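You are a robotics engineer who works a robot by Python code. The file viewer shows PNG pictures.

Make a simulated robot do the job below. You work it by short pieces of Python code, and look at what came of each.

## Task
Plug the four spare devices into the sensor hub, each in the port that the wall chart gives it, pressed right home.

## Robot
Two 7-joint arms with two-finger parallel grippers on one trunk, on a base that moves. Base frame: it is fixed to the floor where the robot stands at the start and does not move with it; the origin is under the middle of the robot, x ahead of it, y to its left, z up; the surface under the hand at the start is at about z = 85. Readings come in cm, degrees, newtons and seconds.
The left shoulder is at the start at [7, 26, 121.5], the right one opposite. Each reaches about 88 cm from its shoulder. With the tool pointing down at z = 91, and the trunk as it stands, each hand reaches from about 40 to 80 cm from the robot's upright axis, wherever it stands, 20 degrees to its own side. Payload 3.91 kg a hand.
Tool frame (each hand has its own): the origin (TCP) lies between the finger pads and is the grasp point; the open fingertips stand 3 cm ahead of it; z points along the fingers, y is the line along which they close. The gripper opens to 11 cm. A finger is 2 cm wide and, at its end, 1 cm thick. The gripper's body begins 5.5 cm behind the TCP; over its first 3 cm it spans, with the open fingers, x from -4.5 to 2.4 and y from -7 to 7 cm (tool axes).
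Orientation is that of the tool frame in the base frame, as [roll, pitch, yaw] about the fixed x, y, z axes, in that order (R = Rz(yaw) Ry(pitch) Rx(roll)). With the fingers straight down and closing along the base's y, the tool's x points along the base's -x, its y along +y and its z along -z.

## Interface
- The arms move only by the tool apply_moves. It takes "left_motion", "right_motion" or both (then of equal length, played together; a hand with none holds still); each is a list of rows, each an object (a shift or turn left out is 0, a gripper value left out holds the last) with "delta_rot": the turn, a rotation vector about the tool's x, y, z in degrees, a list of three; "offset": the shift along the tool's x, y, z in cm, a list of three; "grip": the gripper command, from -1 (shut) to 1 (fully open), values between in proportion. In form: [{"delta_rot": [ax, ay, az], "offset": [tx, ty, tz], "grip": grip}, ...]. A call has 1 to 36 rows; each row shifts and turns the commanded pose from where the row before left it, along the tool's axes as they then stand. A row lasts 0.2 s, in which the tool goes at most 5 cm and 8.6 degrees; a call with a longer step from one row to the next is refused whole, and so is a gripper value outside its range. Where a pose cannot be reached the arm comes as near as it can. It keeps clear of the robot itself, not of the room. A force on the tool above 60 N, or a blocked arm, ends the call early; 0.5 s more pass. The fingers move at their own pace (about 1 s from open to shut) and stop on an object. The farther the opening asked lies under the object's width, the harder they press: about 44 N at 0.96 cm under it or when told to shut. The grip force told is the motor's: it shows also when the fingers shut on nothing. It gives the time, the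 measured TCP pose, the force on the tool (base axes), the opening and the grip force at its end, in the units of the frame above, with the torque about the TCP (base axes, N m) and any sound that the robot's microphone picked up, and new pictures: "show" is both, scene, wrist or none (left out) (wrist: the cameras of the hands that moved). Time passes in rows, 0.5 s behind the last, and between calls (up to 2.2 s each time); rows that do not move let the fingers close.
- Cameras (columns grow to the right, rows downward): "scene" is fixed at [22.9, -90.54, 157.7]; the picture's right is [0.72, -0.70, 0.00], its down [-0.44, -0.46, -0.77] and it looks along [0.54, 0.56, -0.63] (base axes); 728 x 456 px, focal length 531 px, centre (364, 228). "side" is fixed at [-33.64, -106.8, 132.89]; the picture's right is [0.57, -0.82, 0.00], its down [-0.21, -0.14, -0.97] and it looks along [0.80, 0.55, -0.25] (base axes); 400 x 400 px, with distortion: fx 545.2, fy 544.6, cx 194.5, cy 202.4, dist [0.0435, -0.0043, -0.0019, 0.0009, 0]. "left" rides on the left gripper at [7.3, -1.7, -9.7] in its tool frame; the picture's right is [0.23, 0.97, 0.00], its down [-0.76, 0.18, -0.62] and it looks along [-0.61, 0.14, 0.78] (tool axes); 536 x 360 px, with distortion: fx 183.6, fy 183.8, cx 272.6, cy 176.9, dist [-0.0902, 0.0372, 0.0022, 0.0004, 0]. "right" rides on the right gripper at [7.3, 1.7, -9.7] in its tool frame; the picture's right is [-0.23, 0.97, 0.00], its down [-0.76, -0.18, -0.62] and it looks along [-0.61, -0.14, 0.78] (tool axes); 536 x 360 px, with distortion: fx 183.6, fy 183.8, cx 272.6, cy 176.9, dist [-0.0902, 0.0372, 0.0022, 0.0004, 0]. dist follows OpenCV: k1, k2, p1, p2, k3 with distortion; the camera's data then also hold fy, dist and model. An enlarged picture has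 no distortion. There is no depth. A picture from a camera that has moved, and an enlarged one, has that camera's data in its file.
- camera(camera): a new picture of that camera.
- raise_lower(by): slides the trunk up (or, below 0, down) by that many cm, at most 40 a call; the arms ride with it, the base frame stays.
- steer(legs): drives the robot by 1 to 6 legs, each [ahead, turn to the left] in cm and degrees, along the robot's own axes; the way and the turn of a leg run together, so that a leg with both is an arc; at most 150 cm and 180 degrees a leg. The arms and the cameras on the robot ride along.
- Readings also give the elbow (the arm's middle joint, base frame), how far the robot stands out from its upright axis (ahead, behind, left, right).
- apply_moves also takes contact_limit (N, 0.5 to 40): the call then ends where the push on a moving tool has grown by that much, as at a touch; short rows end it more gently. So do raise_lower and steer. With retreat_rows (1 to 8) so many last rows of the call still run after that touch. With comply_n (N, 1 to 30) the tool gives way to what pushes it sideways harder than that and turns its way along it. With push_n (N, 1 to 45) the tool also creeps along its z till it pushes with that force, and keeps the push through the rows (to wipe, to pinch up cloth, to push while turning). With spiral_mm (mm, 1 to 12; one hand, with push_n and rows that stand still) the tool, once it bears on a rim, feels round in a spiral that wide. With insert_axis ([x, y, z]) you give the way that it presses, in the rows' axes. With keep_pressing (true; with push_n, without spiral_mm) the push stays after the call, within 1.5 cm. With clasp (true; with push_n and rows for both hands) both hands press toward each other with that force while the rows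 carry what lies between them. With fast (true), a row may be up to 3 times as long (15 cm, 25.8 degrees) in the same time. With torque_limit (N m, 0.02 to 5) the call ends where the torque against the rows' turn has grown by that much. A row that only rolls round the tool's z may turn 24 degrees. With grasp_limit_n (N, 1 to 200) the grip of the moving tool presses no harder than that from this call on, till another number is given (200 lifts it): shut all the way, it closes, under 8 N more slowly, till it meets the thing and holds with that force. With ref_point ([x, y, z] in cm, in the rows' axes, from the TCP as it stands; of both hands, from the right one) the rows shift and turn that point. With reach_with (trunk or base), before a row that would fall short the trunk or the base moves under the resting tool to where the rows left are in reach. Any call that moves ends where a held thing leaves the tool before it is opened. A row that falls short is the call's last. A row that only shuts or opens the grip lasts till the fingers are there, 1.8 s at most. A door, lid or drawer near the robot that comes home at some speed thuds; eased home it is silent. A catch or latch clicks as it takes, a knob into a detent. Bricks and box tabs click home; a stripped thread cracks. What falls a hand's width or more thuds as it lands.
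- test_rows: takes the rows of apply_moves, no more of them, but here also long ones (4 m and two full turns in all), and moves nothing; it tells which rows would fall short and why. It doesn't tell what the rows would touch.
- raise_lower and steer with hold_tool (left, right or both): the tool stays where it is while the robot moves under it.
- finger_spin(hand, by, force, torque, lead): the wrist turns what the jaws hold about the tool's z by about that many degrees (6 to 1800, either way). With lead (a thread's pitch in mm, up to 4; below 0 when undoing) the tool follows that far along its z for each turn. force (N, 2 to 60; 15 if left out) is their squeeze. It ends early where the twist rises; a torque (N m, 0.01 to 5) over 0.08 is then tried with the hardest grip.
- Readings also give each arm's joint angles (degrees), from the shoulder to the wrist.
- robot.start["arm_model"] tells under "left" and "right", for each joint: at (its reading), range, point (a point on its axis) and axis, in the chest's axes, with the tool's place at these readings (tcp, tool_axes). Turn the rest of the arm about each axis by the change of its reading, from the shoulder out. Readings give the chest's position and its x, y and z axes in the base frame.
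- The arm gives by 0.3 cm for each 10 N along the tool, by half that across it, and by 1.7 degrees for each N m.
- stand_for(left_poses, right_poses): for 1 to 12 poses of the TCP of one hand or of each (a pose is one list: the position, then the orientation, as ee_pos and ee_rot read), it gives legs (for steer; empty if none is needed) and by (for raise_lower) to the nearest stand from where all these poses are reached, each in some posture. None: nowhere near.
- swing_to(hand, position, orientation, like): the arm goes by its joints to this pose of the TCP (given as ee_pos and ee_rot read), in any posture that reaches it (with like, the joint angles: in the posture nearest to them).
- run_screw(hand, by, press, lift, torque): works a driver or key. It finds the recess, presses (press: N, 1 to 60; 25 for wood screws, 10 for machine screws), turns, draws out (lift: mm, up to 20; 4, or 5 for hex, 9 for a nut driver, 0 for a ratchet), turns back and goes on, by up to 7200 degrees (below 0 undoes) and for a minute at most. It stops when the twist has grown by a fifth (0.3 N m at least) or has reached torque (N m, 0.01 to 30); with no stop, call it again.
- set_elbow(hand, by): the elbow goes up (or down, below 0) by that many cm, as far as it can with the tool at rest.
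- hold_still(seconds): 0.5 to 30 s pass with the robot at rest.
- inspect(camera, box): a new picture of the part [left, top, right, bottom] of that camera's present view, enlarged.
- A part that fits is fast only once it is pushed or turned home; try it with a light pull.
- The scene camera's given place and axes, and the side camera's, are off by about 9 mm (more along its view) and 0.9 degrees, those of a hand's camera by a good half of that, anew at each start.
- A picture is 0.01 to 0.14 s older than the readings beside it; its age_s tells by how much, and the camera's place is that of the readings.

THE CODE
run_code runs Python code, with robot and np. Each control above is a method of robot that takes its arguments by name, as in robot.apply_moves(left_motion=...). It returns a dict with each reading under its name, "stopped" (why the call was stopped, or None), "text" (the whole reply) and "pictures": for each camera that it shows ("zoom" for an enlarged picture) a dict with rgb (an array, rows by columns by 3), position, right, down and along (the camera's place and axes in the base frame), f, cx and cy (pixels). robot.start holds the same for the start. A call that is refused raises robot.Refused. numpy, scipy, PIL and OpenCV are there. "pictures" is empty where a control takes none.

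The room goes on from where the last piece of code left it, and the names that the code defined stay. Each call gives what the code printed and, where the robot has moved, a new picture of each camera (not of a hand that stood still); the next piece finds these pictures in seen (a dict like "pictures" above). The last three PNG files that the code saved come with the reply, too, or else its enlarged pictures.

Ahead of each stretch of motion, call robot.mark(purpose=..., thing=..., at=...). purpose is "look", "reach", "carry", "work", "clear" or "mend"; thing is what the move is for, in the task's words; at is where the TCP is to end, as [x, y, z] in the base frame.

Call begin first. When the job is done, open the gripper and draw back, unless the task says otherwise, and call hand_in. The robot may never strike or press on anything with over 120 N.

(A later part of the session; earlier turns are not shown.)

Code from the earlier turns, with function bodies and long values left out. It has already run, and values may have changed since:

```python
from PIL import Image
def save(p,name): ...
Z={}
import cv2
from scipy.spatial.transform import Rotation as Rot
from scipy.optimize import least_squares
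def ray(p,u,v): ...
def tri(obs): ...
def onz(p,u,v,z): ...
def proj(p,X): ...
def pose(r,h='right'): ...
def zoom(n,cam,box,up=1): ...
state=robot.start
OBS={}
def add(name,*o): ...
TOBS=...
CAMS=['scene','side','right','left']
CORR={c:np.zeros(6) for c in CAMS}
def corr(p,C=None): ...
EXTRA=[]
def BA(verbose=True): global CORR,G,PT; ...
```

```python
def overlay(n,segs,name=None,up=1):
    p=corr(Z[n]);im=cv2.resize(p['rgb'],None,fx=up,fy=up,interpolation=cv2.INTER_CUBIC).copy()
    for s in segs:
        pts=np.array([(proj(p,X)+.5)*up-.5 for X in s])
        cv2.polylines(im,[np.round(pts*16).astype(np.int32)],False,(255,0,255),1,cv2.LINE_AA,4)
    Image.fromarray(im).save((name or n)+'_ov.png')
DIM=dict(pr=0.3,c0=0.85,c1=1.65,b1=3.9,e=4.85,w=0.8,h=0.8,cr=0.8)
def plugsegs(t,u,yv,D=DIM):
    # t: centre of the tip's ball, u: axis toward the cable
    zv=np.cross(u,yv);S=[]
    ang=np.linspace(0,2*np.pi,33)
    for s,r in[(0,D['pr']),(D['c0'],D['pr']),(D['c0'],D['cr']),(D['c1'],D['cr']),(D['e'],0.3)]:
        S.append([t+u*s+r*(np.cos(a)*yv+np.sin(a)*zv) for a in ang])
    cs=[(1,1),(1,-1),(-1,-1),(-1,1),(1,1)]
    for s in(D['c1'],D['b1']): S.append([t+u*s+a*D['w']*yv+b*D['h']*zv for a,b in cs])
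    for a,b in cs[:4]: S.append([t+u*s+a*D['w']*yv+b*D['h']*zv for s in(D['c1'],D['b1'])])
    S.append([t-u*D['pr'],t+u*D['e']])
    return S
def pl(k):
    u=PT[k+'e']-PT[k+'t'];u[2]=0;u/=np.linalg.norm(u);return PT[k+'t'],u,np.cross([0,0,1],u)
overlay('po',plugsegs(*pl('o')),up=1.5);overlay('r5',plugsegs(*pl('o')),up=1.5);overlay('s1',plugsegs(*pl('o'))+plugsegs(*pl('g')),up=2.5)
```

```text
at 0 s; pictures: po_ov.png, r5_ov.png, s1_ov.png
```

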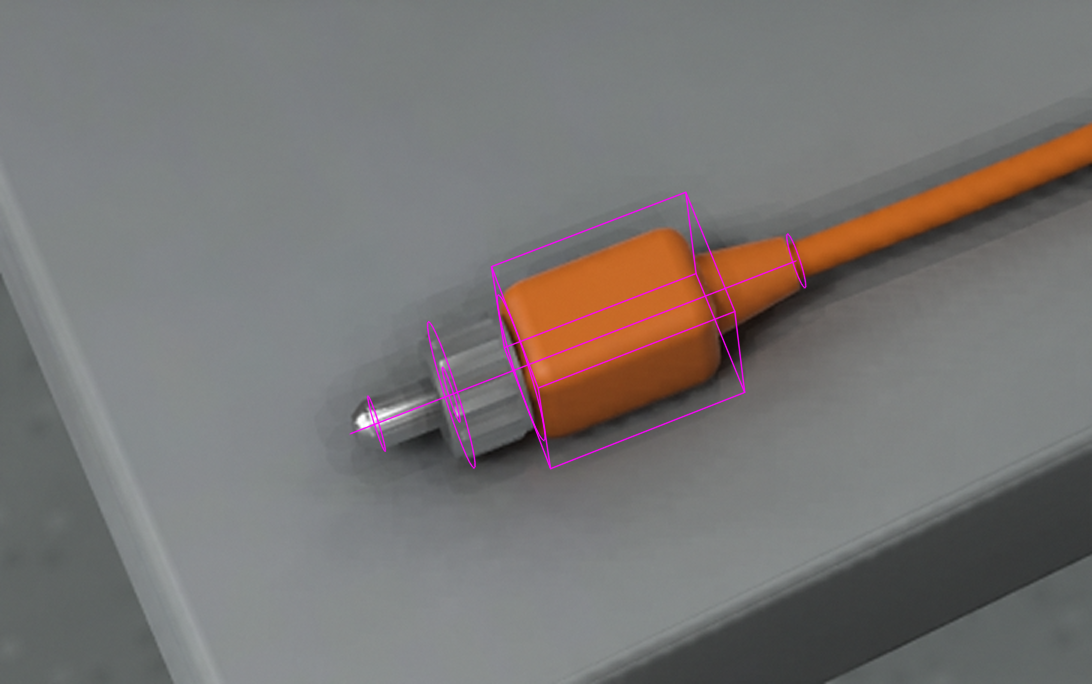

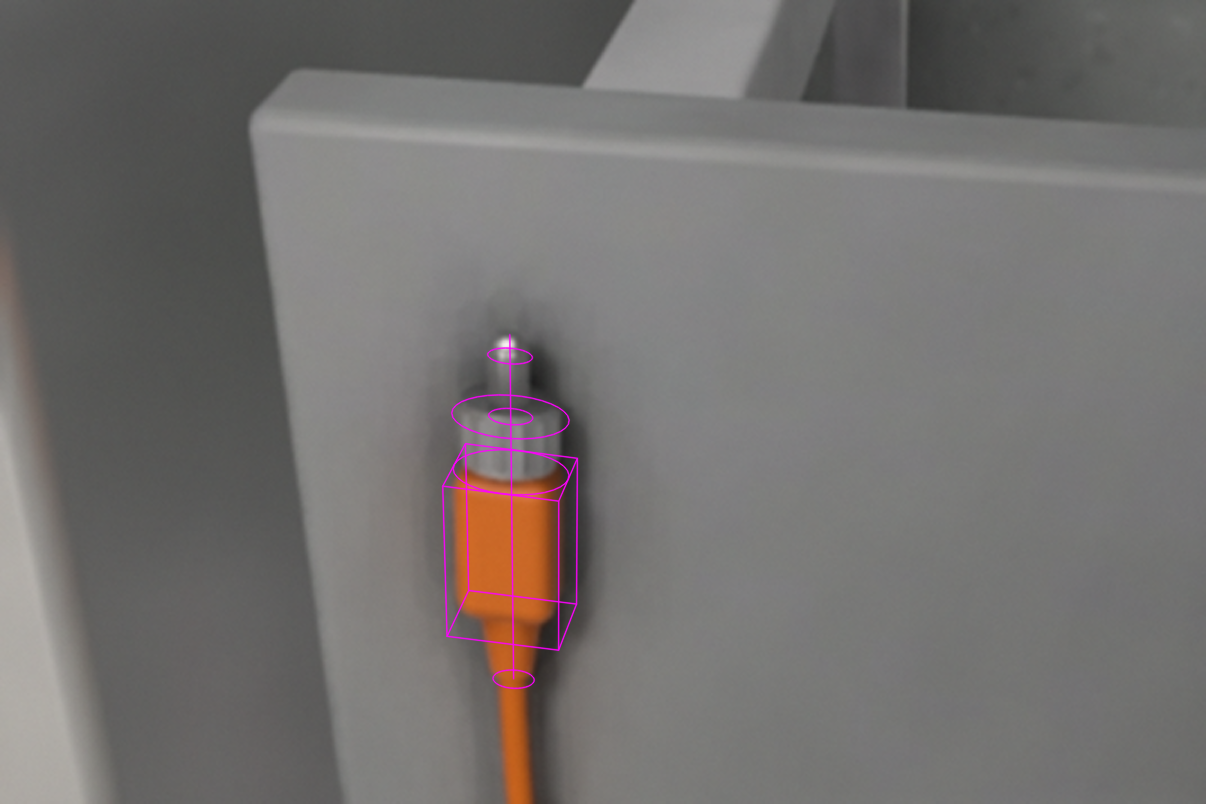

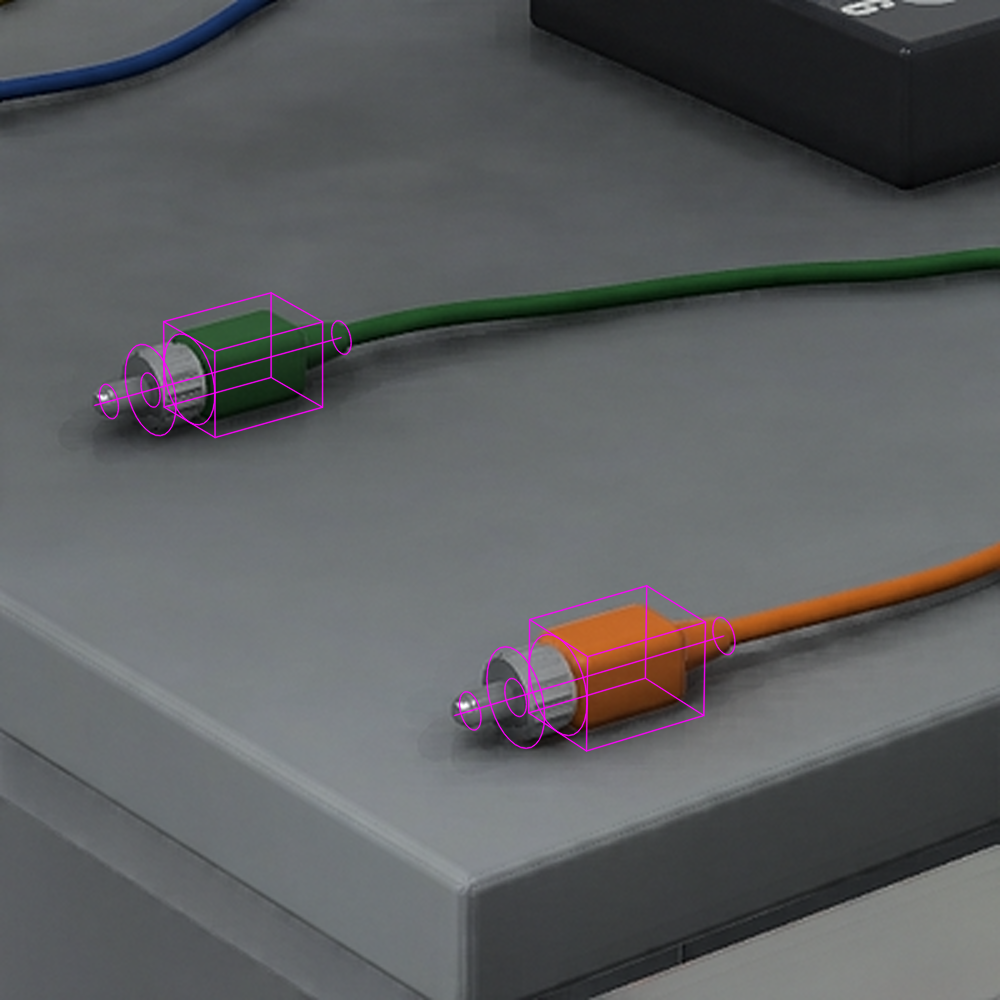

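```python
DIM.update(pr=0.28,c0=0.83,c1=1.62,b1=3.8,e=4.8,w=0.7,h=0.7,cr=0.7)
def Rh(yaw,phi):
    f=np.radians(phi)
    R0=np.array([[-np.cos(f),0,-np.sin(f)],[0,1,0],[np.sin(f),0,-np.cos(f)]]).T
    return Rot.from_euler('z',yaw,degrees=True).as_matrix()@R0
def rows_between(poses,grips=None):
    rows=[]
    for i in range(1,len(poses)):
        (P0,R0),(P1,R1)=poses[i-1],poses[i]
        r={'offset':[float(a) for a in R0.T@(P1-P0)],'delta_rot':[float(a) for a in np.degrees(Rot.from_matrix(R0.T@R1).as_rotvec())]}
        if grips is not None and grips[i] is not None: r['grip']=float(grips[i])
        rows.append(r)
    return rows
TZ=84.9
def pickpose(k,th=45,s=2.9,c=0.15):
    t,u,yv=pl(k);yaw=np.degrees(np.arctan2(u[1],u[0]));R=Rh(yaw,-th)
    corner=t+u*s;corner[2]=TZ+c
    P=corner-R@np.array([-1,0,3])
    return P,R,R.T@(t-P),R.T@(-u)
def inspose(port,tt,yaw,th=45,h=0):
    R=Rh(yaw,90-th);X=PT['p%d'%port]+[0,0,h]
    return X-R@tt,R
cur=pose(state)
for k,port in [('g',1),('y',3),('o',4),('b',5)]:
    P,R,tt,at=pickpose(k)
    Pi,Ri=inspose(port,tt,-16,h=-0.83)
    print(k,P,tt,at,Pi)
    r=robot.test_rows(right_motion=rows_between([cur,(P+[0,0,6],R),(P,R),(P+[0,0,8],R),(Pi+[0,0,5],Ri),(Pi,Ri)]))
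    print(r['text'])
sp=robot.start['pictures']
for c in sp: sp[c]['cam']=c
print('beaker top',tri([(corr(sp['scene']),284,200),(corr(sp['side']),132,212)]))
print('yellow dev top',tri([(corr(sp['scene']),374,194),(corr(sp['side']),198,208)]))
print('blue dev top',tri([(corr(sp['scene']),391,221),(corr(sp['side']),214,222)]))
print('green dev top',tri([(corr(sp['scene']),450,288),(corr(sp['side']),271,244)]))
print('orange dev top',tri([(corr(sp['scene']),474,314),(corr(sp['side']),294,252)]))
```

```text
g [ 55.98 -40.25  87.88] [ 1.44 -0.    4.67] [ 0.71 -0.    0.71] [ 76.11 -36.2   91.33]
right hand would fall short: row 1, 2, 3, 4, 5 (row 1: joint 1, 2, 5 at its end (1 is at the shoulder); short by 9.3 cm and 20.0 degrees; another posture of the arm reaches the last pose; with reach_with the robot looks for a place from which the rows are in reach)
y [ 59.48 -21.52  87.88] [1.43 0.   4.67] [ 0.71 -0.    0.71] [ 74.01 -43.12  91.33]
right hand would fall short: row 1, 2, 3, 4, 5 (row 1: joint 1, 2, 5 at its end (1 is at the shoulder); short by 16.3 cm and 27.0 degrees; another posture of the arm reaches the last pose; with reach_with the robot looks for a place from which the rows are in reach)
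o [ 49.84 -52.36  87.88] [1.44 0.   4.66] [ 0.71 -0.    0.71] [ 72.28 -35.05  91.33]
right hand would fall short: row 1, 2, 3, 4, 5 (row 1: joint 1, 2 at its end (1 is at the shoulder); short by 6.9 cm and 15.0 degrees; another posture of the arm reaches the last pose; with reach_with the robot looks for a place from which the rows are in reach)
b [ 60.02 -26.88  87.88] [1.43 0.   4.67] [0.71 0.   0.71] [ 71.24 -38.5   91.33]
right hand would fall short: row 1, 2, 3, 4, 5 (row 1: joint 1, 2, 5 at its end (1 is at the shoulder); short by 15.2 cm and 26.0 degrees; another posture of the arm reaches the last pose; with reach_with the robot looks for a place from which the rows are in reach)
beaker top (array([ 73.86, -13.83,  92.54]), [0.23, 0.23])
yellow dev top (array([ 88.92, -25.14,  92.15]), [0.15, 0.15])
blue dev top (array([ 87.08, -31.77,  89.66]), [0.04, 0.04])
green dev top (array([ 80.83, -52.11,  89.3 ]), [0.01, 0.01])
orange dev top (array([ 78.88, -58.91,  89.31]), [0.07, 0.07])
at 0 s; pictures: scene, side
```

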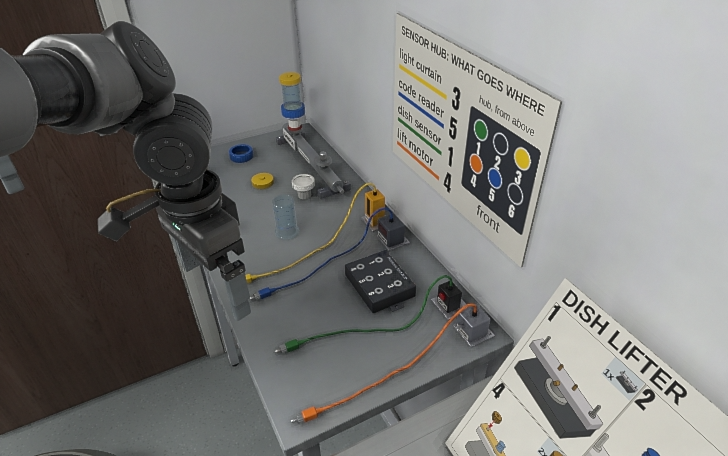

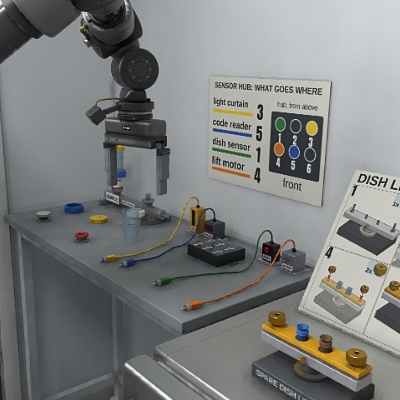

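```python
AM=robot.start['arm_model']
CH=np.array(robot.start['chest position'],float)
def FK(q,h='right',ch=None,full=False):
    m=AM[h];R=np.eye(3);t=np.zeros(3);pts=[];axs=[]
    for i in range(7):
        a=np.array(m['axis'][i]);p=np.array(m['point'][i])
        pts.append(R@p+t);axs.append(R@a)
        Ri=Rot.from_rotvec(a/np.linalg.norm(a)*np.radians(q[i]-m['at'][i])).as_matrix()
        t=t+R@(p-Ri@p);R=R@Ri
    ch=CH if ch is None else ch
    P=R@np.array(m['tcp'])+t+ch;Rt=R@np.array(m['tool_axes']).T
    if full: return P,Rt,np.array(pts)+ch,np.array(axs)
    return P,Rt
def IK(P,R,q0,h='right',ch=None,it=60,center=0.0):
    rg=np.array(AM[h]['range']);q=np.array(q0,float)
    for _ in range(it):
        p,r,pts,axs=FK(q,h,ch,True)
        e=np.r_[P-p,20*Rot.from_matrix(R@r.T).as_rotvec()]
        J=np.r_[np.cross(axs,p-pts).T,20*axs.T]
        Ji=J.T@np.linalg.inv(J@J.T+0.5*np.eye(6))
        dq=np.degrees(Ji@e)
        if center:
            mid=rg.mean(1);half=(rg[:,1]-rg[:,0])/2
            g=-((q-mid)/half)**5*center
            dq+=(np.eye(7)-np.linalg.pinv(J)@J)@g
        m=np.abs(dq).max()
        if m>20: dq*=20/m
        q=np.clip(q+dq,rg[:,0],rg[:,1])
        if m<0.02: break
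    p,r=FK(q,h,ch);e=np.r_[P-p,20*Rot.from_matrix(R@r.T).as_rotvec()]
    return q,np.linalg.norm(e)
def margin(q,h='right'):
    rg=np.array(AM[h]['range']);return np.minimum(q-rg[:,0],rg[:,1]-q).min()
print(FK(state['right_joint angles']))
rng=np.random.default_rng(0)
def sols(P,R,h='right',ch=None,n=30):
    rg=np.array(AM[h]['range']);S=[]
    for i in range(n):
        q,e=IK(P,R,rng.uniform(rg[:,0],rg[:,1]),h,ch,it=80,center=8)
        if e<0.3 and all(np.abs(q-s).max()>20 for s in S): S.append(q)
    return S
for k,port in [('g',1),('y',3),('o',4)]:
    P,R,tt,at=pickpose(k);Pi,Ri=inspose(port,tt,-16,h=-0.83)
    for nm,(a,b) in [('pick',(P,R)),('ins',(Pi,Ri))]:
        for q in sols(a,b,n=20): print(k,nm,q.round(0),round(margin(q)),FK(q,full=True)[2][3].round(0))
```

```text
(array([ 43.26, -41.63, 111.48]), array([[-1.,  0.,  0.],
       [ 0.,  1., -0.],
       [-0., -0., -1.]]))
g ins [ 47.  24. -23.  71. -33. -65.  64.] 47 [ 35. -41. 100.]
g ins [ 67.  35. -66.  68. -47. -46. 108.] 37 [ 38. -46. 110.]
g ins [ 41.  12.  -7.  74.  -2. -70.  21.] 35 [ 34. -34.  95.]
y ins [ 39.   8.  10.  76.   7. -70.  -5.] 31 [ 33. -32.  94.]
y ins [ 38.  16.   4.  76. -14. -70.  22.] 39 [ 32. -37.  95.]
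y ins [ 42.  27. -11.  73. -37. -63.  58.] 47 [ 32. -43.  98.]
y ins [ 41.   2.  16.  75.  23. -68. -26.] 25 [ 34. -28.  95.]
y ins [ 57.  40. -47.  71. -46. -48.  94.] 38 [ 33. -49. 107.]
o ins [ 41.  24. -18.  82. -38. -71.  68.] 44 [ 32. -41.  97.]
o ins [ 37.   0.   1.  82.  37. -72. -24.] 23 [ 32. -26.  93.]
o ins [ 36.  16.  -9.  85. -12. -76.  34.] 39 [ 31. -36.  94.]
at 0 s; pictures: none, as the robot has not moved
```

```python
import time
t0=time.time()
for dz in (0,10,20):
  ch=CH+[0,0,dz]
  for th in (25,35,45):
    out=[]
    for k in 'gyo':
        P,R,tt,at=pickpose(k,th)
        S=sols(P,R,ch=ch,n=6)
        if S:
            q=max(S,key=margin);out.append((k,q.round(0).tolist(),round(margin(q))))
        else: out.append((k,None))
    print(dz,th,out,round(time.time()-t0))
```

```text
0 25 [('g', [93.0, 25.0, -135.0, 49.0, -80.0, 47.0, 126.0], 4), ('y', [91.0, 8.0, -126.0, 44.0, -79.0, 47.0, 147.0], 5), ('o', None)] 2
0 35 [('g', None), ('y', None), ('o', None)] 4
0 45 [('g', None), ('y', None), ('o', None)] 6
10 25 [('g', [80.0, 18.0, -143.0, 33.0, -69.0, 55.0, 126.0], 4), ('y', [79.0, 1.0, -141.0, 29.0, -65.0, 58.0, 149.0], 6), ('o', [80.0, 24.0, 141.0, 36.0, 73.0, 48.0, -131.0], 6)] 8
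10 35 [('g', [60.0, 11.0, -3.0, 10.0, 41.0, -110.0, -36.0], 5), ('y', None), ('o', [58.0, 22.0, -5.0, 7.0, 50.0, -110.0, -54.0], 5)] 10
10 45 [('g', None), ('y', None), ('o', None)] 11
20 25 [('g', [47.0, 14.0, 15.0, 20.0, -24.0, -95.0, 23.0], 18), ('y', None), ('o', [45.0, 20.0, 13.0, 20.0, 36.0, -94.0, -40.0], 18)] 13
20 35 [('g', None), ('y', None), ('o', None)] 15
20 45 [('g', None), ('y', None), ('o', None)] 17
at 0 s; pictures: none, as the robot has not moved
```

```python
t0=time.time()
def toChest(P,R,stand):
    x,y,hd,dz=stand;Rz=Rot.from_euler('z',hd,degrees=True).as_matrix()
    return Rz.T@(P-[x,y,dz]),Rz.T@R
seeds=[[50,20,0,30,30,-100,-30],[50,20,0,30,-30,-100,30],[80,30,-80,50,-60,-60,120],[90,20,-130,50,-70,50,130],[30,50,40,50,40,-90,-60],[60,40,-40,50,-10,-100,40]]
def best(P,R,stand,h='right'):
    a,b=toChest(P,R,stand);o=[]
    for s in seeds:
        q,e=IK(a,b,s,h,it=60,center=8)
        if e<0.3:o.append(q)
    return max(o,key=margin) if o else None
for stand in [(10,0,0,15),(15,0,0,15),(15,0,0,20),(20,-5,0,20),(15,5,0,20),(15,-10,-15,20),(20,0,-15,20)]:
  for th in (35,45):
    out=[]
    for k in 'gyo':
        P,R,tt,at=pickpose(k,th);q=best(P,R,stand)
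        out.append((k,None) if q is None else (k,q.round(0).astype(int).tolist(),round(margin(q))))
    print(stand,th,out,round(time.time()-t0))
P=[list(pickpose(k,40)[0])+list(Rot.from_matrix(pickpose(k,40)[1]).as_euler('xyz',degrees=True)) for k in 'gyob']
print(robot.stand_for(right_poses=P)['text'])
```

```text
(10, 0, 0, 15) 35 [('g', [73, 27, -127, 43, -76, 42, 122], 8), ('y', [71, 12, -115, 43, -77, 37, 143], 7), ('o', [71, 39, -129, 42, -77, 41, 110], 7)] 1
(10, 0, 0, 15) 45 [('g', None), ('y', None), ('o', None)] 3
(15, 0, 0, 15) 35 [('g', [72, 39, -116, 65, -75, 27, 132], 9), ('y', [69, 23, -104, 66, -75, 24, 155], 9), ('o', [70, 51, -118, 61, -76, 27, 118], 8)] 4
(15, 0, 0, 15) 45 [('g', [72, 25, -139, 45, -76, 55, 120], 8), ('y', [70, 14, -121, 47, -76, 47, 143], 8), ('o', [69, 35, -145, 41, -75, 57, 108], 2)] 6
(15, 0, 0, 20) 35 [('g', [65, 33, -115, 50, -75, 29, 125], 9), ('y', [63, 18, -104, 51, -75, 23, 146], 9), ('o', [61, 44, -116, 47, -74, 30, 112], 10)] 7
(15, 0, 0, 20) 45 [('g', None), ('y', [65, 5, -137, 32, -66, 62, 144], 10), ('o', [40, 33, 29, 4, -65, -105, 46], 2)] 8
(20, -5, 0, 20) 35 [('g', [61, 39, -106, 73, -72, 16, 141], 12), ('y', [58, 21, -96, 68, -75, 12, 159], 9), ('o', [57, 54, -105, 73, -72, 16, 128], 12)] 10
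(20, -5, 0, 20) 45 [('g', [63, 30, -119, 56, -75, 35, 130], 9), ('y', [61, 14, -107, 51, -76, 32, 149], 8), ('o', [60, 43, -120, 55, -75, 34, 118], 9)] 11
(15, 5, 0, 20) 35 [('g', [65, 32, -123, 39, -75, 37, 116], 9), ('y', [64, 22, -107, 50, -75, 26, 142], 9), ('o', [61, 39, -135, 31, -69, 49, 105], 12)] 13
(15, 5, 0, 20) 45 [('g', [46, 15, -2, 7, 57, -107, -58], 5), ('y', [66, 9, -142, 33, -63, 66, 141], 5), ('o', [37, 34, 28, 12, -41, -107, 20], 8)] 14
(15, -10, -15, 20) 35 [('g', [68, -3, -141, 32, -68, 51, 133], 6), ('y', [45, -18, 6, 15, -48, -95, 72], 5), ('o', [67, 17, -123, 43, -76, 32, 121], 8)] 15
(15, -10, -15, 20) 45 [('g', [48, -3, 14, 11, -40, -107, 45], 8), ('y', None), ('o', [49, 1, -11, 5, 62, -108, -58], 3)] 17
(20, 0, -15, 20) 35 [('g', [67, 14, -124, 41, -76, 33, 121], 8), ('y', [64, -2, -114, 39, -77, 29, 141], 7), ('o', [66, 26, -126, 39, -76, 33, 109], 8)] 18
(20, 0, -15, 20) 45 [('g', [49, -1, -13, 5, 60, -108, -56], 3), ('y', [45, -8, 22, 10, -61, -108, 74], 7), ('o', [46, 11, -11, 7, 59, -107, -65], 5)] 20
legs: [[15.0, 0.0]]
by: 0.0
at 0 s; pictures: scene, side
```

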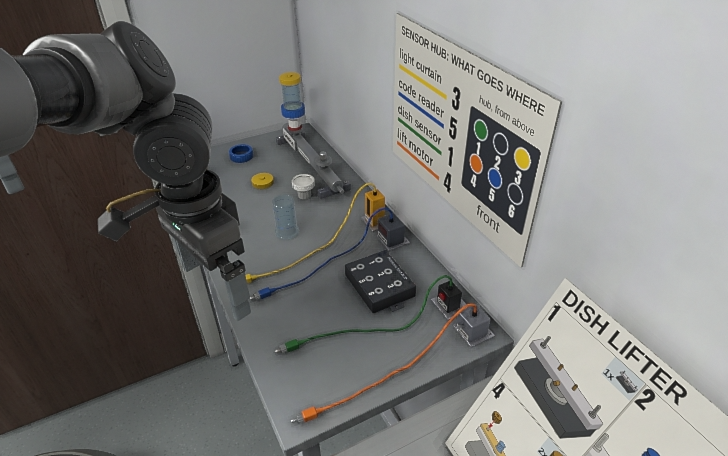

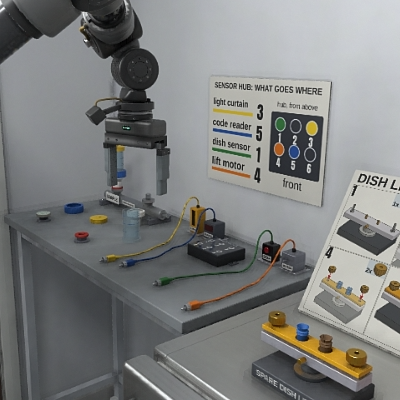

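```python
def best2(P,R,stand,seed):
    a,b=toChest(P,R,stand)
    q,e=IK(a,b,seed,it=80,center=8)
    return q if e<0.3 else None
for stand in [(15,0,0,0),(15,0,0,5),(15,0,0,10),(18,0,0,0),(18,0,0,5),(18,0,0,10),(18,0,0,15)]:
  for th in (38,45):
    out=[]
    for k,port in [('g',1),('y',3),('o',4),('b',5)]:
        P,R,tt,at=pickpose(k,th);q=best2(P,R,stand,[80,35,-120,60,-70,30,130])
        Pi,Ri=inspose(port,tt,-16,th,h=0)
        q2=None if q is None else best2(Pi,Ri,stand,q)
        out.append((k,None) if q is None else (k,round(margin(q)),None if q2 is None else round(margin(q2))))
        if k=='g': qq=(q,q2)
    print(stand,th,out,[None if a is None else a.round(0).astype(int).tolist() for a in qq])
```

```text
(15, 0, 0, 0) 38 [('g', 5, 25), ('y', 2, 32), ('o', 0, 10), ('b', 7, 24)] [[96, 44, -128, 85, -79, 39, 141], [49, 50, -54, 110, -59, -67, 127]]
(15, 0, 0, 0) 45 [('g', 3, 15), ('y', 7, 26), ('o', None), ('b', 6, 16)] [[95, 37, -136, 76, -81, 50, 132], [68, 50, -75, 107, -69, -55, 147]]
(15, 0, 0, 5) 38 [('g', 6, 37), ('y', 7, 36), ('o', 2, 30), ('b', 8, 29)] [[88, 43, -125, 79, -78, 36, 138], [45, 51, -62, 107, -30, -66, 107]]
(15, 0, 0, 5) 45 [('g', 4, 27), ('y', 7, 39), ('o', 0, 17), ('b', 6, 27)] [[87, 35, -134, 68, -80, 48, 129], [49, 48, -56, 103, -57, -62, 125]]
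(15, 0, 0, 10) 38 [('g', 7, 43), ('y', 8, 42), ('o', 5, 36), ('b', 8, 35)] [[80, 40, -122, 70, -77, 34, 134], [43, 50, -72, 101, -9, -63, 95]]
(15, 0, 0, 10) 45 [('g', 5, 45), ('y', 7, 44), ('o', 3, 37), ('b', 7, 36)] [[79, 31, -134, 58, -79, 49, 125], [43, 48, -60, 99, -36, -61, 109]]
(18, 0, 0, 0) 38 [('g', 5, 17), ('y', None), ('o', None), ('b', 8, 19)] [[96, 49, -125, 93, -79, 35, 146], [52, 52, -59, 116, -67, -68, 140]]
(18, 0, 0, 0) 45 [('g', 4, 13), ('y', 3, 25), ('o', None), ('b', 7, 9)] [[95, 43, -132, 85, -80, 44, 138], [74, 52, -84, 114, -71, -55, 157]]
(18, 0, 0, 5) 38 [('g', 6, 32), ('y', 1, 31), ('o', 2, 24), ('b', 9, 24)] [[87, 47, -122, 87, -78, 31, 143], [42, 54, -62, 112, -29, -69, 108]]
(18, 0, 0, 5) 45 [('g', 5, 22), ('y', 8, 33), ('o', 0, 13), ('b', 7, 25)] [[87, 41, -129, 78, -79, 42, 135], [49, 51, -59, 109, -62, -63, 134]]
(18, 0, 0, 10) 38 [('g', 8, 37), ('y', 7, 37), ('o', 5, 31), ('b', 9, 30)] [[79, 45, -119, 79, -76, 29, 139], [42, 53, -74, 107, -3, -66, 93]]
(18, 0, 0, 10) 45 [('g', 6, 39), ('y', 8, 38), ('o', 3, 32), ('b', 7, 31)] [[79, 38, -127, 69, -78, 41, 131], [40, 50, -59, 105, -37, -64, 112]]
(18, 0, 0, 15) 38 [('g', 9, 45), ('y', 9, 44), ('o', 8, 39), ('b', 9, 38)] [[71, 41, -116, 69, -75, 28, 134], [38, 49, -77, 99, 11, -61, 83]]
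(18, 0, 0, 15) 45 [('g', 7, 45), ('y', 8, 44), ('o', 5, 38), ('b', 7, 37)] [[71, 33, -127, 56, -77, 42, 125], [38, 49, -67, 99, -17, -60, 100]]
at 0 s; pictures: none, as the robot has not moved
```

```python
TH=40
def brief(r,h='right'):
    print('t',r['time'],'stopped',r['stopped'],'| pos',r[h+'_ee_pos'],'rot',r[h+'_ee_rot'],'F',r[h+'_force'],'T',r[h+'_torque'],'w',r[h+'_width'],'ff',r[h+'_finger_force'],'q',r[h+'_joint angles'],'chest',r['chest position'])
    for l in r['text'].split('\n'):
        if not l.startswith(('left_','right_','time','trunk tr','robot x','stands','chest')): print('   >',l)
P,R,tt,at=pickpose('g',TH)
robot.mark(purpose='reach',thing='plug of the dish sensor (green)',at=[float(a) for a in P])
r=robot.raise_lower(by=12);brief(r)
r=robot.steer(legs=[[16,0]]);brief(r);state=r
print(r['robot x, y, heading'],r['chest axes'],r['left_ee_pos'])
ch=np.array(r['chest position'])
Ppre=P+[0,0,11]
q1,e=IK(Ppre,R,[80,35,-120,60,-70,30,130],ch=ch,it=100,center=8);print(q1,e)
q0=np.array(r['right_joint angles'])
for s in np.linspace(0,1,9):
    p,rr,pts,_=FK(q0+s*(q1-q0),ch=ch,full=True);print(p,pts[3],pts[5])
```

```text
t 2.1 stopped None | pos [43.24, -41.69, 123.45] rot [-180.0, -0.1, 180.0] F [0.1, 1.0, 0.5] T [-0.02, 0.02, 0.0] w 11.0 ff 0.1 q [-27.2, 133.9, 27.8, 117.6, -64.1, 29.8, 145.7] chest [0.05, -0.08, 133.41]
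t 4.0 stopped None | pos [59.64, -41.6, 123.38] rot [-180.0, -0.2, -179.9] F [0.3, 0.4, 0.1] T [-0.02, 0.03, -0.02] w 11.0 ff 0.0 q [-27.2, 133.9, 27.8, 117.6, -64.1, 29.9, 145.7] chest [16.38, -0.03, 133.52]
[16.11, -0.36, -0.1] [[1.0, 0.0023, -0.0021], [-0.0023, 1.0, 0.0004], [0.0021, -0.0004, 1.0]] [47.66, -4.81, 129.74]
[  93.72   44.55 -127.76   85.19  -79.37   38.88  140.52] 9.264425838377413e-07
[ 59.6  -41.58 123.57] [ 38.27 -52.28 156.55] [ 59.61 -41.58 142.57]
[ 55.2  -50.95 122.11] [ 30.72 -57.6  153.28] [ 54.85 -52.94 141.  ]
[ 50.54 -55.25 116.76] [ 25.69 -61.43 147.03] [ 50.15 -60.45 135.03]
[ 47.8  -54.41 109.53] [ 24.25 -63.52 139.39] [ 47.98 -63.18 126.38]
[ 47.34 -49.83 102.88] [ 26.6  -63.83 132.22] [ 49.13 -61.47 117.79]
[ 48.28 -43.89  98.34] [ 32.05 -62.44 127.26] [ 52.8  -56.78 111.54]
[ 49.82 -39.2   96.14] [ 39.22 -59.61 125.69] [ 57.6  -51.16 108.69]
[ 52.09 -37.72  96.16] [ 46.44 -55.64 127.89] [ 62.55 -46.53 109.35]
[ 55.74 -40.17  98.99] [ 52.1  -50.83 133.5 ] [ 67.31 -44.09 113.55]
at 4 s; pictures: scene, right, left, side
```

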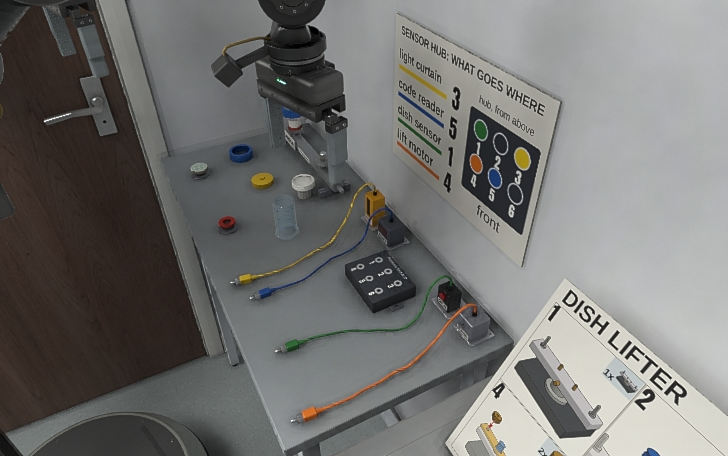

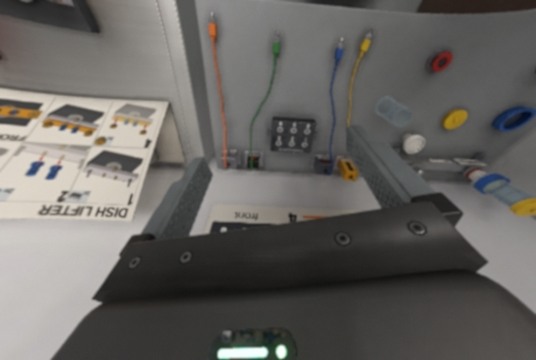

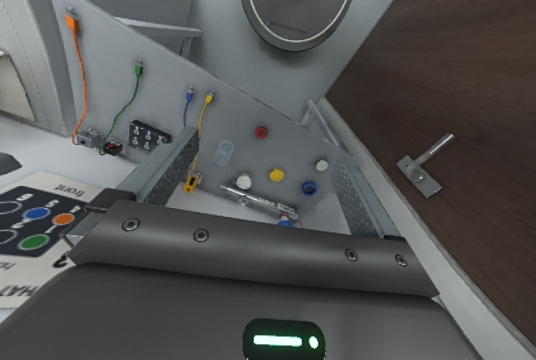

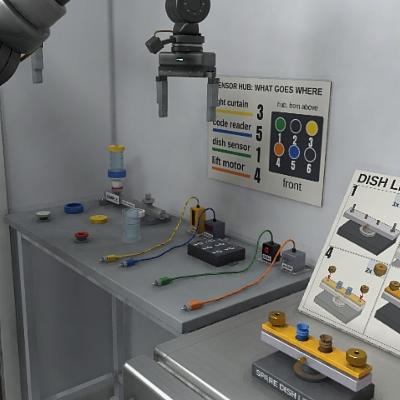

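```python
zoom('a1','right',[262,108,327,158],1.5)
zoom('a2','right',[195,5,295,70],1.5)
zoom('a3','right',[320,20,390,72],1.5)
for n,ks in [('a1',['p%d'%i for i in range(1,7)]+['hsc']),('a2',['gt','ge','ot','oe']),('a3',['bt','be','yt','ye'])]:
    print(n,[(k,proj(corr(Z[n]),PT[k]).round(0).tolist()) for k in ks])
```

```text
a1 [('p1', [508.0, 399.0]), ('p2', [373.0, 391.0]), ('p3', [236.0, 382.0]), ('p4', [536.0, 258.0]), ('p5', [394.0, 249.0]), ('p6', [250.0, 240.0]), ('hsc', [133.0, 270.0])]
a2 [('gt', [662.0, 238.0]), ('ge', [641.0, 450.0]), ('ot', [152.0, 70.0]), ('oe', [165.0, 307.0])]
a3 [('bt', [278.0, 204.0]), ('be', [219.0, 461.0]), ('yt', [568.0, 108.0]), ('ye', [453.0, 374.0])]
at 4 s; pictures: a1.png, a2.png, a3.png
```

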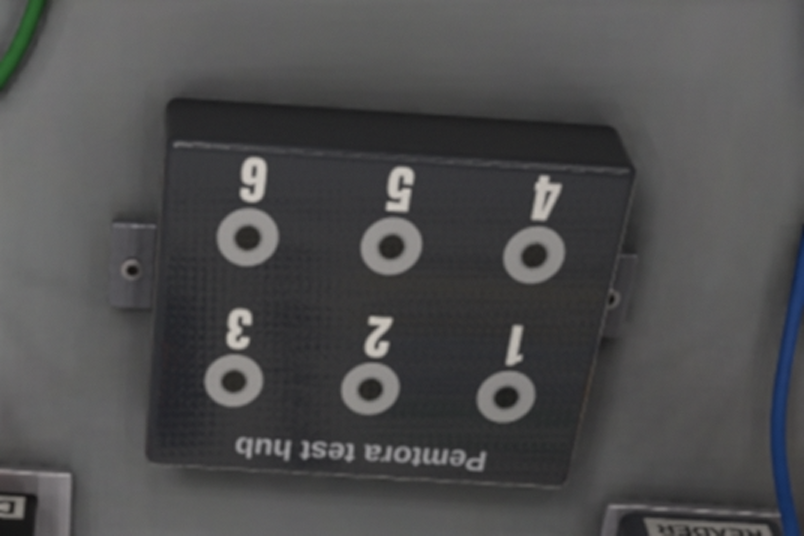

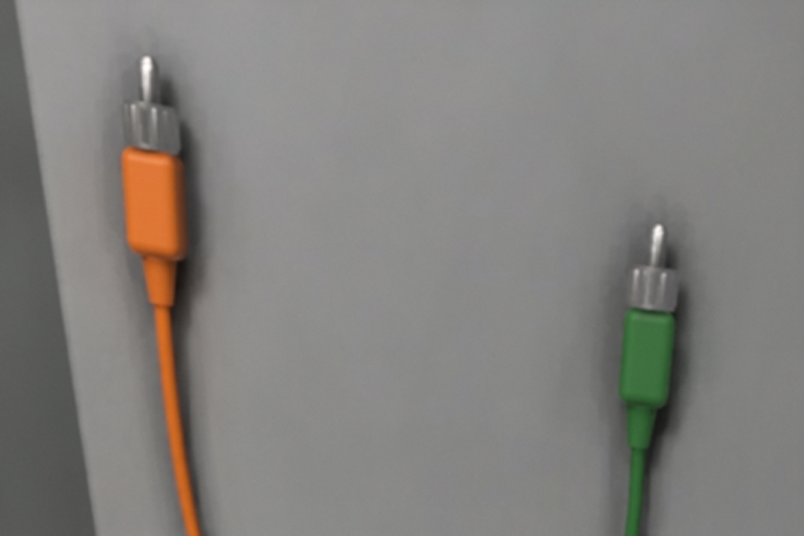

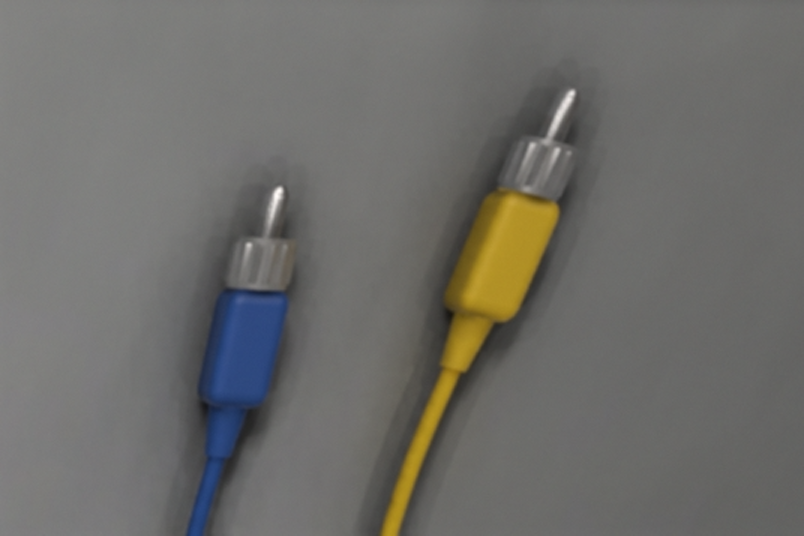

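```python
for k,u,v in [('p1',506,397),('p2',371,389),('p3',234,380),('p4',534,255),('p5',391,246),('p6',248,237),('hsc',132,270)]: add(k,('a1',u,v))
add('gt',('a2',659,235));add('ge',('a2',639,447));add('ot',('a2',149,68));add('oe',('a2',162,304))
add('bt',('a3',277,199));add('be',('a3',217,457));add('yt',('a3',567,103));add('ye',('a3',452,370))
BA(False)
print({k:PT[k] for k in ['p1','p3','p4','p5','gt','ge']})
TZ=PT['gt'][2]-0.7
P,R,tt,at=pickpose('g',TH)
Ppre=P+[0,0,10]
q1,e=IK(Ppre,R,[80,35,-120,60,-70,30,130],ch=ch,it=100,center=8);print(q1,e)
def eul(R): return [float(a) for a in Rot.from_matrix(R).as_euler('xyz',degrees=True)]
def fl(a): return [float(x) for x in a]
r=robot.swing_to(hand='right',position=fl(Ppre),orientation=eul(R),like=fl(q1));brief(r);state=r
print(Ppre,eul(R))
```

```text
rms 0.4374133681212489 [0.98 0.07 2.98]
scene [ 0.2  -0.48  1.24  0.4  -0.31  0.73]
side [ 0.14  0.24  0.54 -0.02  0.47 -0.67]
right [-0.21 -0.24  0.41 -0.25  0.13  0.01]
left [ 0.21 -0.15 -0.1   0.07 -0.12 -0.11]
  big gt l1 [ 0.04 -0.18]
  big ge l1 [-0.05  0.24]
  big oe l1 [-0.05 -0.11]
  big red l2 [-0.1   0.09]
{'p1': array([ 78.24, -36.89,  87.96]), 'p3': array([ 76.15, -43.78,  87.96]), 'p4': array([ 74.41, -35.74,  87.96]), 'p5': array([ 73.37, -39.19,  87.96]), 'gt': array([ 51.91, -38.87,  85.67]), 'ge': array([ 56.44, -40.42,  85.67])}
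[  92.17   44.28 -127.14   83.99  -79.14   38.31  140.04] 9.523562246700905e-07
t 8.8 stopped None | pos [55.8, -40.22, 98.06] rot [179.8, -40.2, 161.1] F [-0.8, 0.2, -0.1] T [0.03, -0.01, 0.05] w 11.0 ff 0.1 q [91.8, 44.3, -126.3, 83.1, -80.2, 38.4, 139.2] chest [16.03, -0.04, 133.42]
[ 55.75 -40.18  98.07] [-179.99999999999997, -39.99999999999999, 161.18635960966543]
at 9 s; pictures: scene, right, side
```

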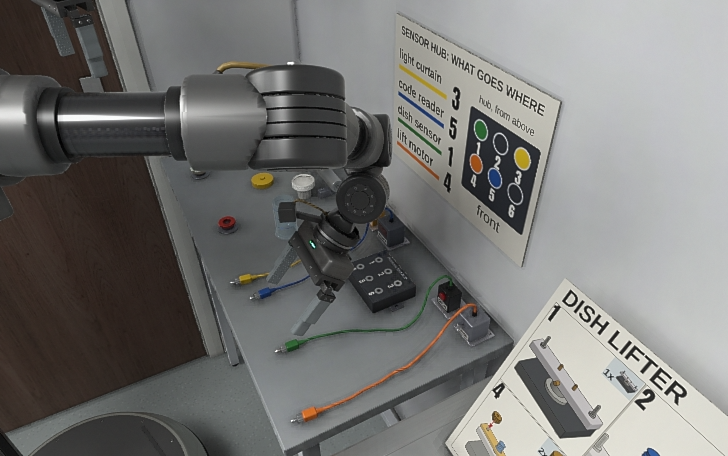

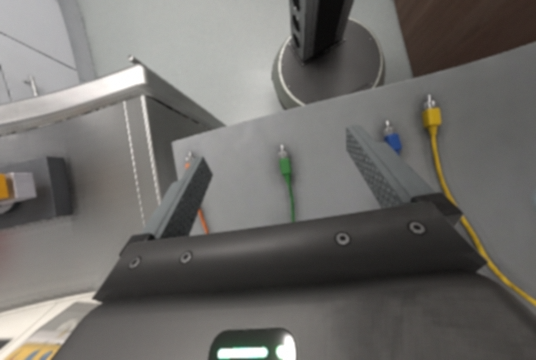

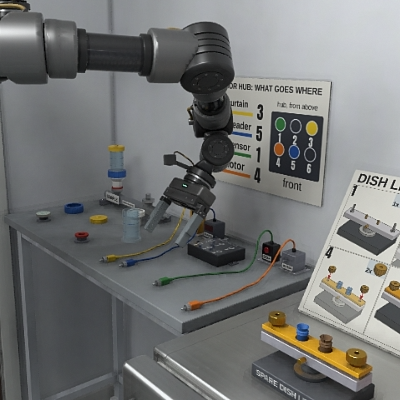

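```python
zoom('b1','right',[245,135,325,195],1.5)
zoom('b2','right',[370,85,460,160],1.5)
overlay('b1',plugsegs(*pl('g')));overlay('b2',plugsegs(*pl('b'))+plugsegs(*pl('y')))
for n,ks in [('b1',['gt','ge']),('b2',['bt','be','yt','ye'])]:
    print(n,[(k,proj(corr(Z[n]),PT[k]).round(0).tolist()) for k in ks])
Pi,Ri=inspose(1,tt,-16,TH,h=-0.83)
r=robot.test_rows(right_motion=rows_between([pose(state),(P,R),(P+[0,0,5],R),(Pi+[0,0,6],Ri),(Pi,Ri)]));print(r['text'])
```

```text
b1 [('gt', [386.0, 122.0]), ('ge', [444.0, 440.0])]
b2 [('bt', [215.0, 284.0]), ('be', [285.0, 539.0]), ('yt', [529.0, 92.0]), ('ye', [556.0, 362.0])]
every row is in reach
at 9 s; pictures: scene, side, b2.png, b1_ov.png, b2_ov.png
```

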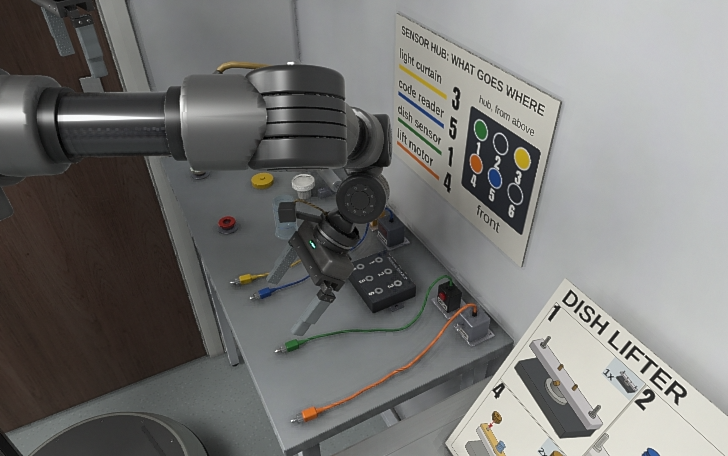

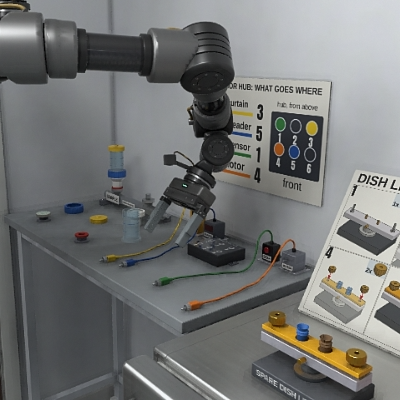

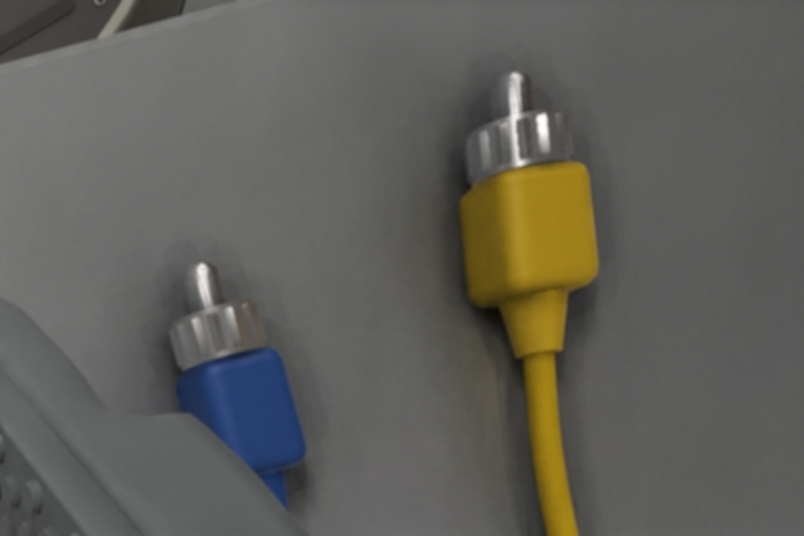

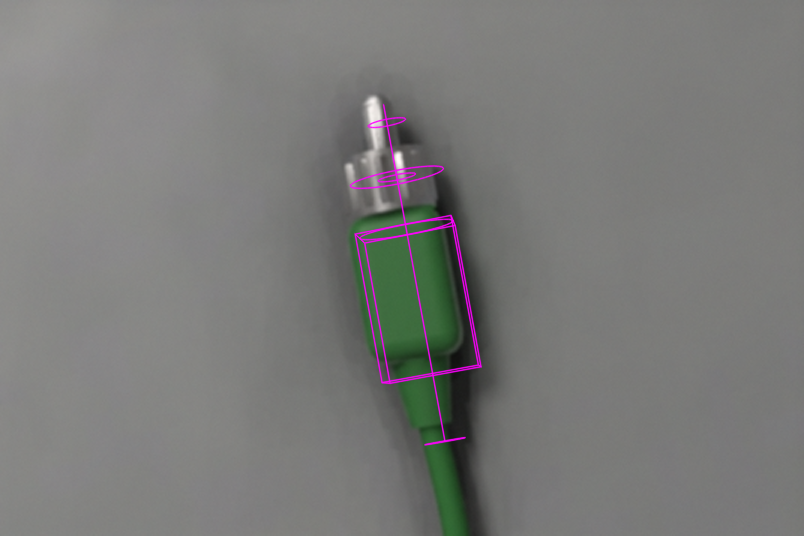

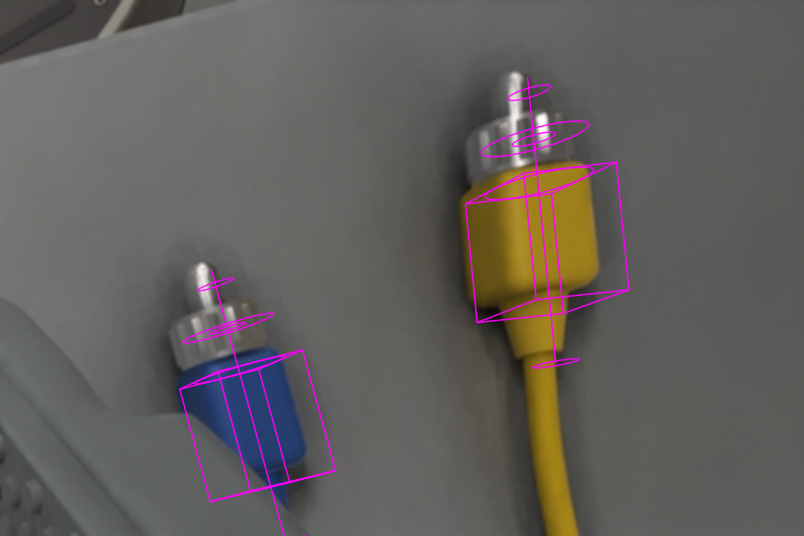

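```python
add('gt',('b1',375,111));add('ge',('b1',433,425));add('bt',('b2',202,278));add('yt',('b2',513,85));add('ye',('b2',539,353))
BA(False)
print({k:PT[k] for k in ['p1','p3','p4','p5','gt','ge']})
def fingersegs(st,h='right'):
    P,R=pose(st,h);w=st[h+'_width']/2+G[1];S=[]
    for sy in(1,-1):
        S.append([P+R@np.array(v) for v in[(1,sy*w,0),(1,sy*w,3),(-1,sy*w,3),(-1,sy*w,0)]])
        S.append([P+R@np.array(v) for v in[(1,sy*w,3),(1,sy*(w+1),3),(-1,sy*(w+1),3),(-1,sy*w,3)]])
    return S
zoom('b3','scene',[255,265,345,345],1.5);zoom('b4','side',[135,205,200,255],2)
overlay('b3',fingersegs(state));overlay('b4',fingersegs(state))
```

```text
rms 0.5329315903256006 [1.   0.14 2.96]
scene [ 0.31 -0.68  1.12  0.26 -0.46  0.79]
side [ 0.25  0.14  0.61 -0.05  0.38 -0.6 ]
right [-0.18 -0.17  0.2  -0.07  0.02 -0.09]
left [ 0.22 -0.07 -0.29  0.25 -0.15 -0.08]
  big gt l1 [ 0.04 -0.18]
  big ge l1 [-0.05  0.24]
  big red l2 [-0.12  0.07]
  big corner l1 [0.07 0.14]
{'p1': array([ 78.01, -36.9 ,  88.06]), 'p3': array([ 75.93, -43.79,  88.06]), 'p4': array([ 74.19, -35.75,  88.06]), 'p5': array([ 73.16, -39.2 ,  88.06]), 'gt': array([ 51.68, -38.91,  85.84]), 'ge': array([ 56.21, -40.45,  85.83])}
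at 9 s; pictures: b4.png, b3_ov.png, b4_ov.png
```

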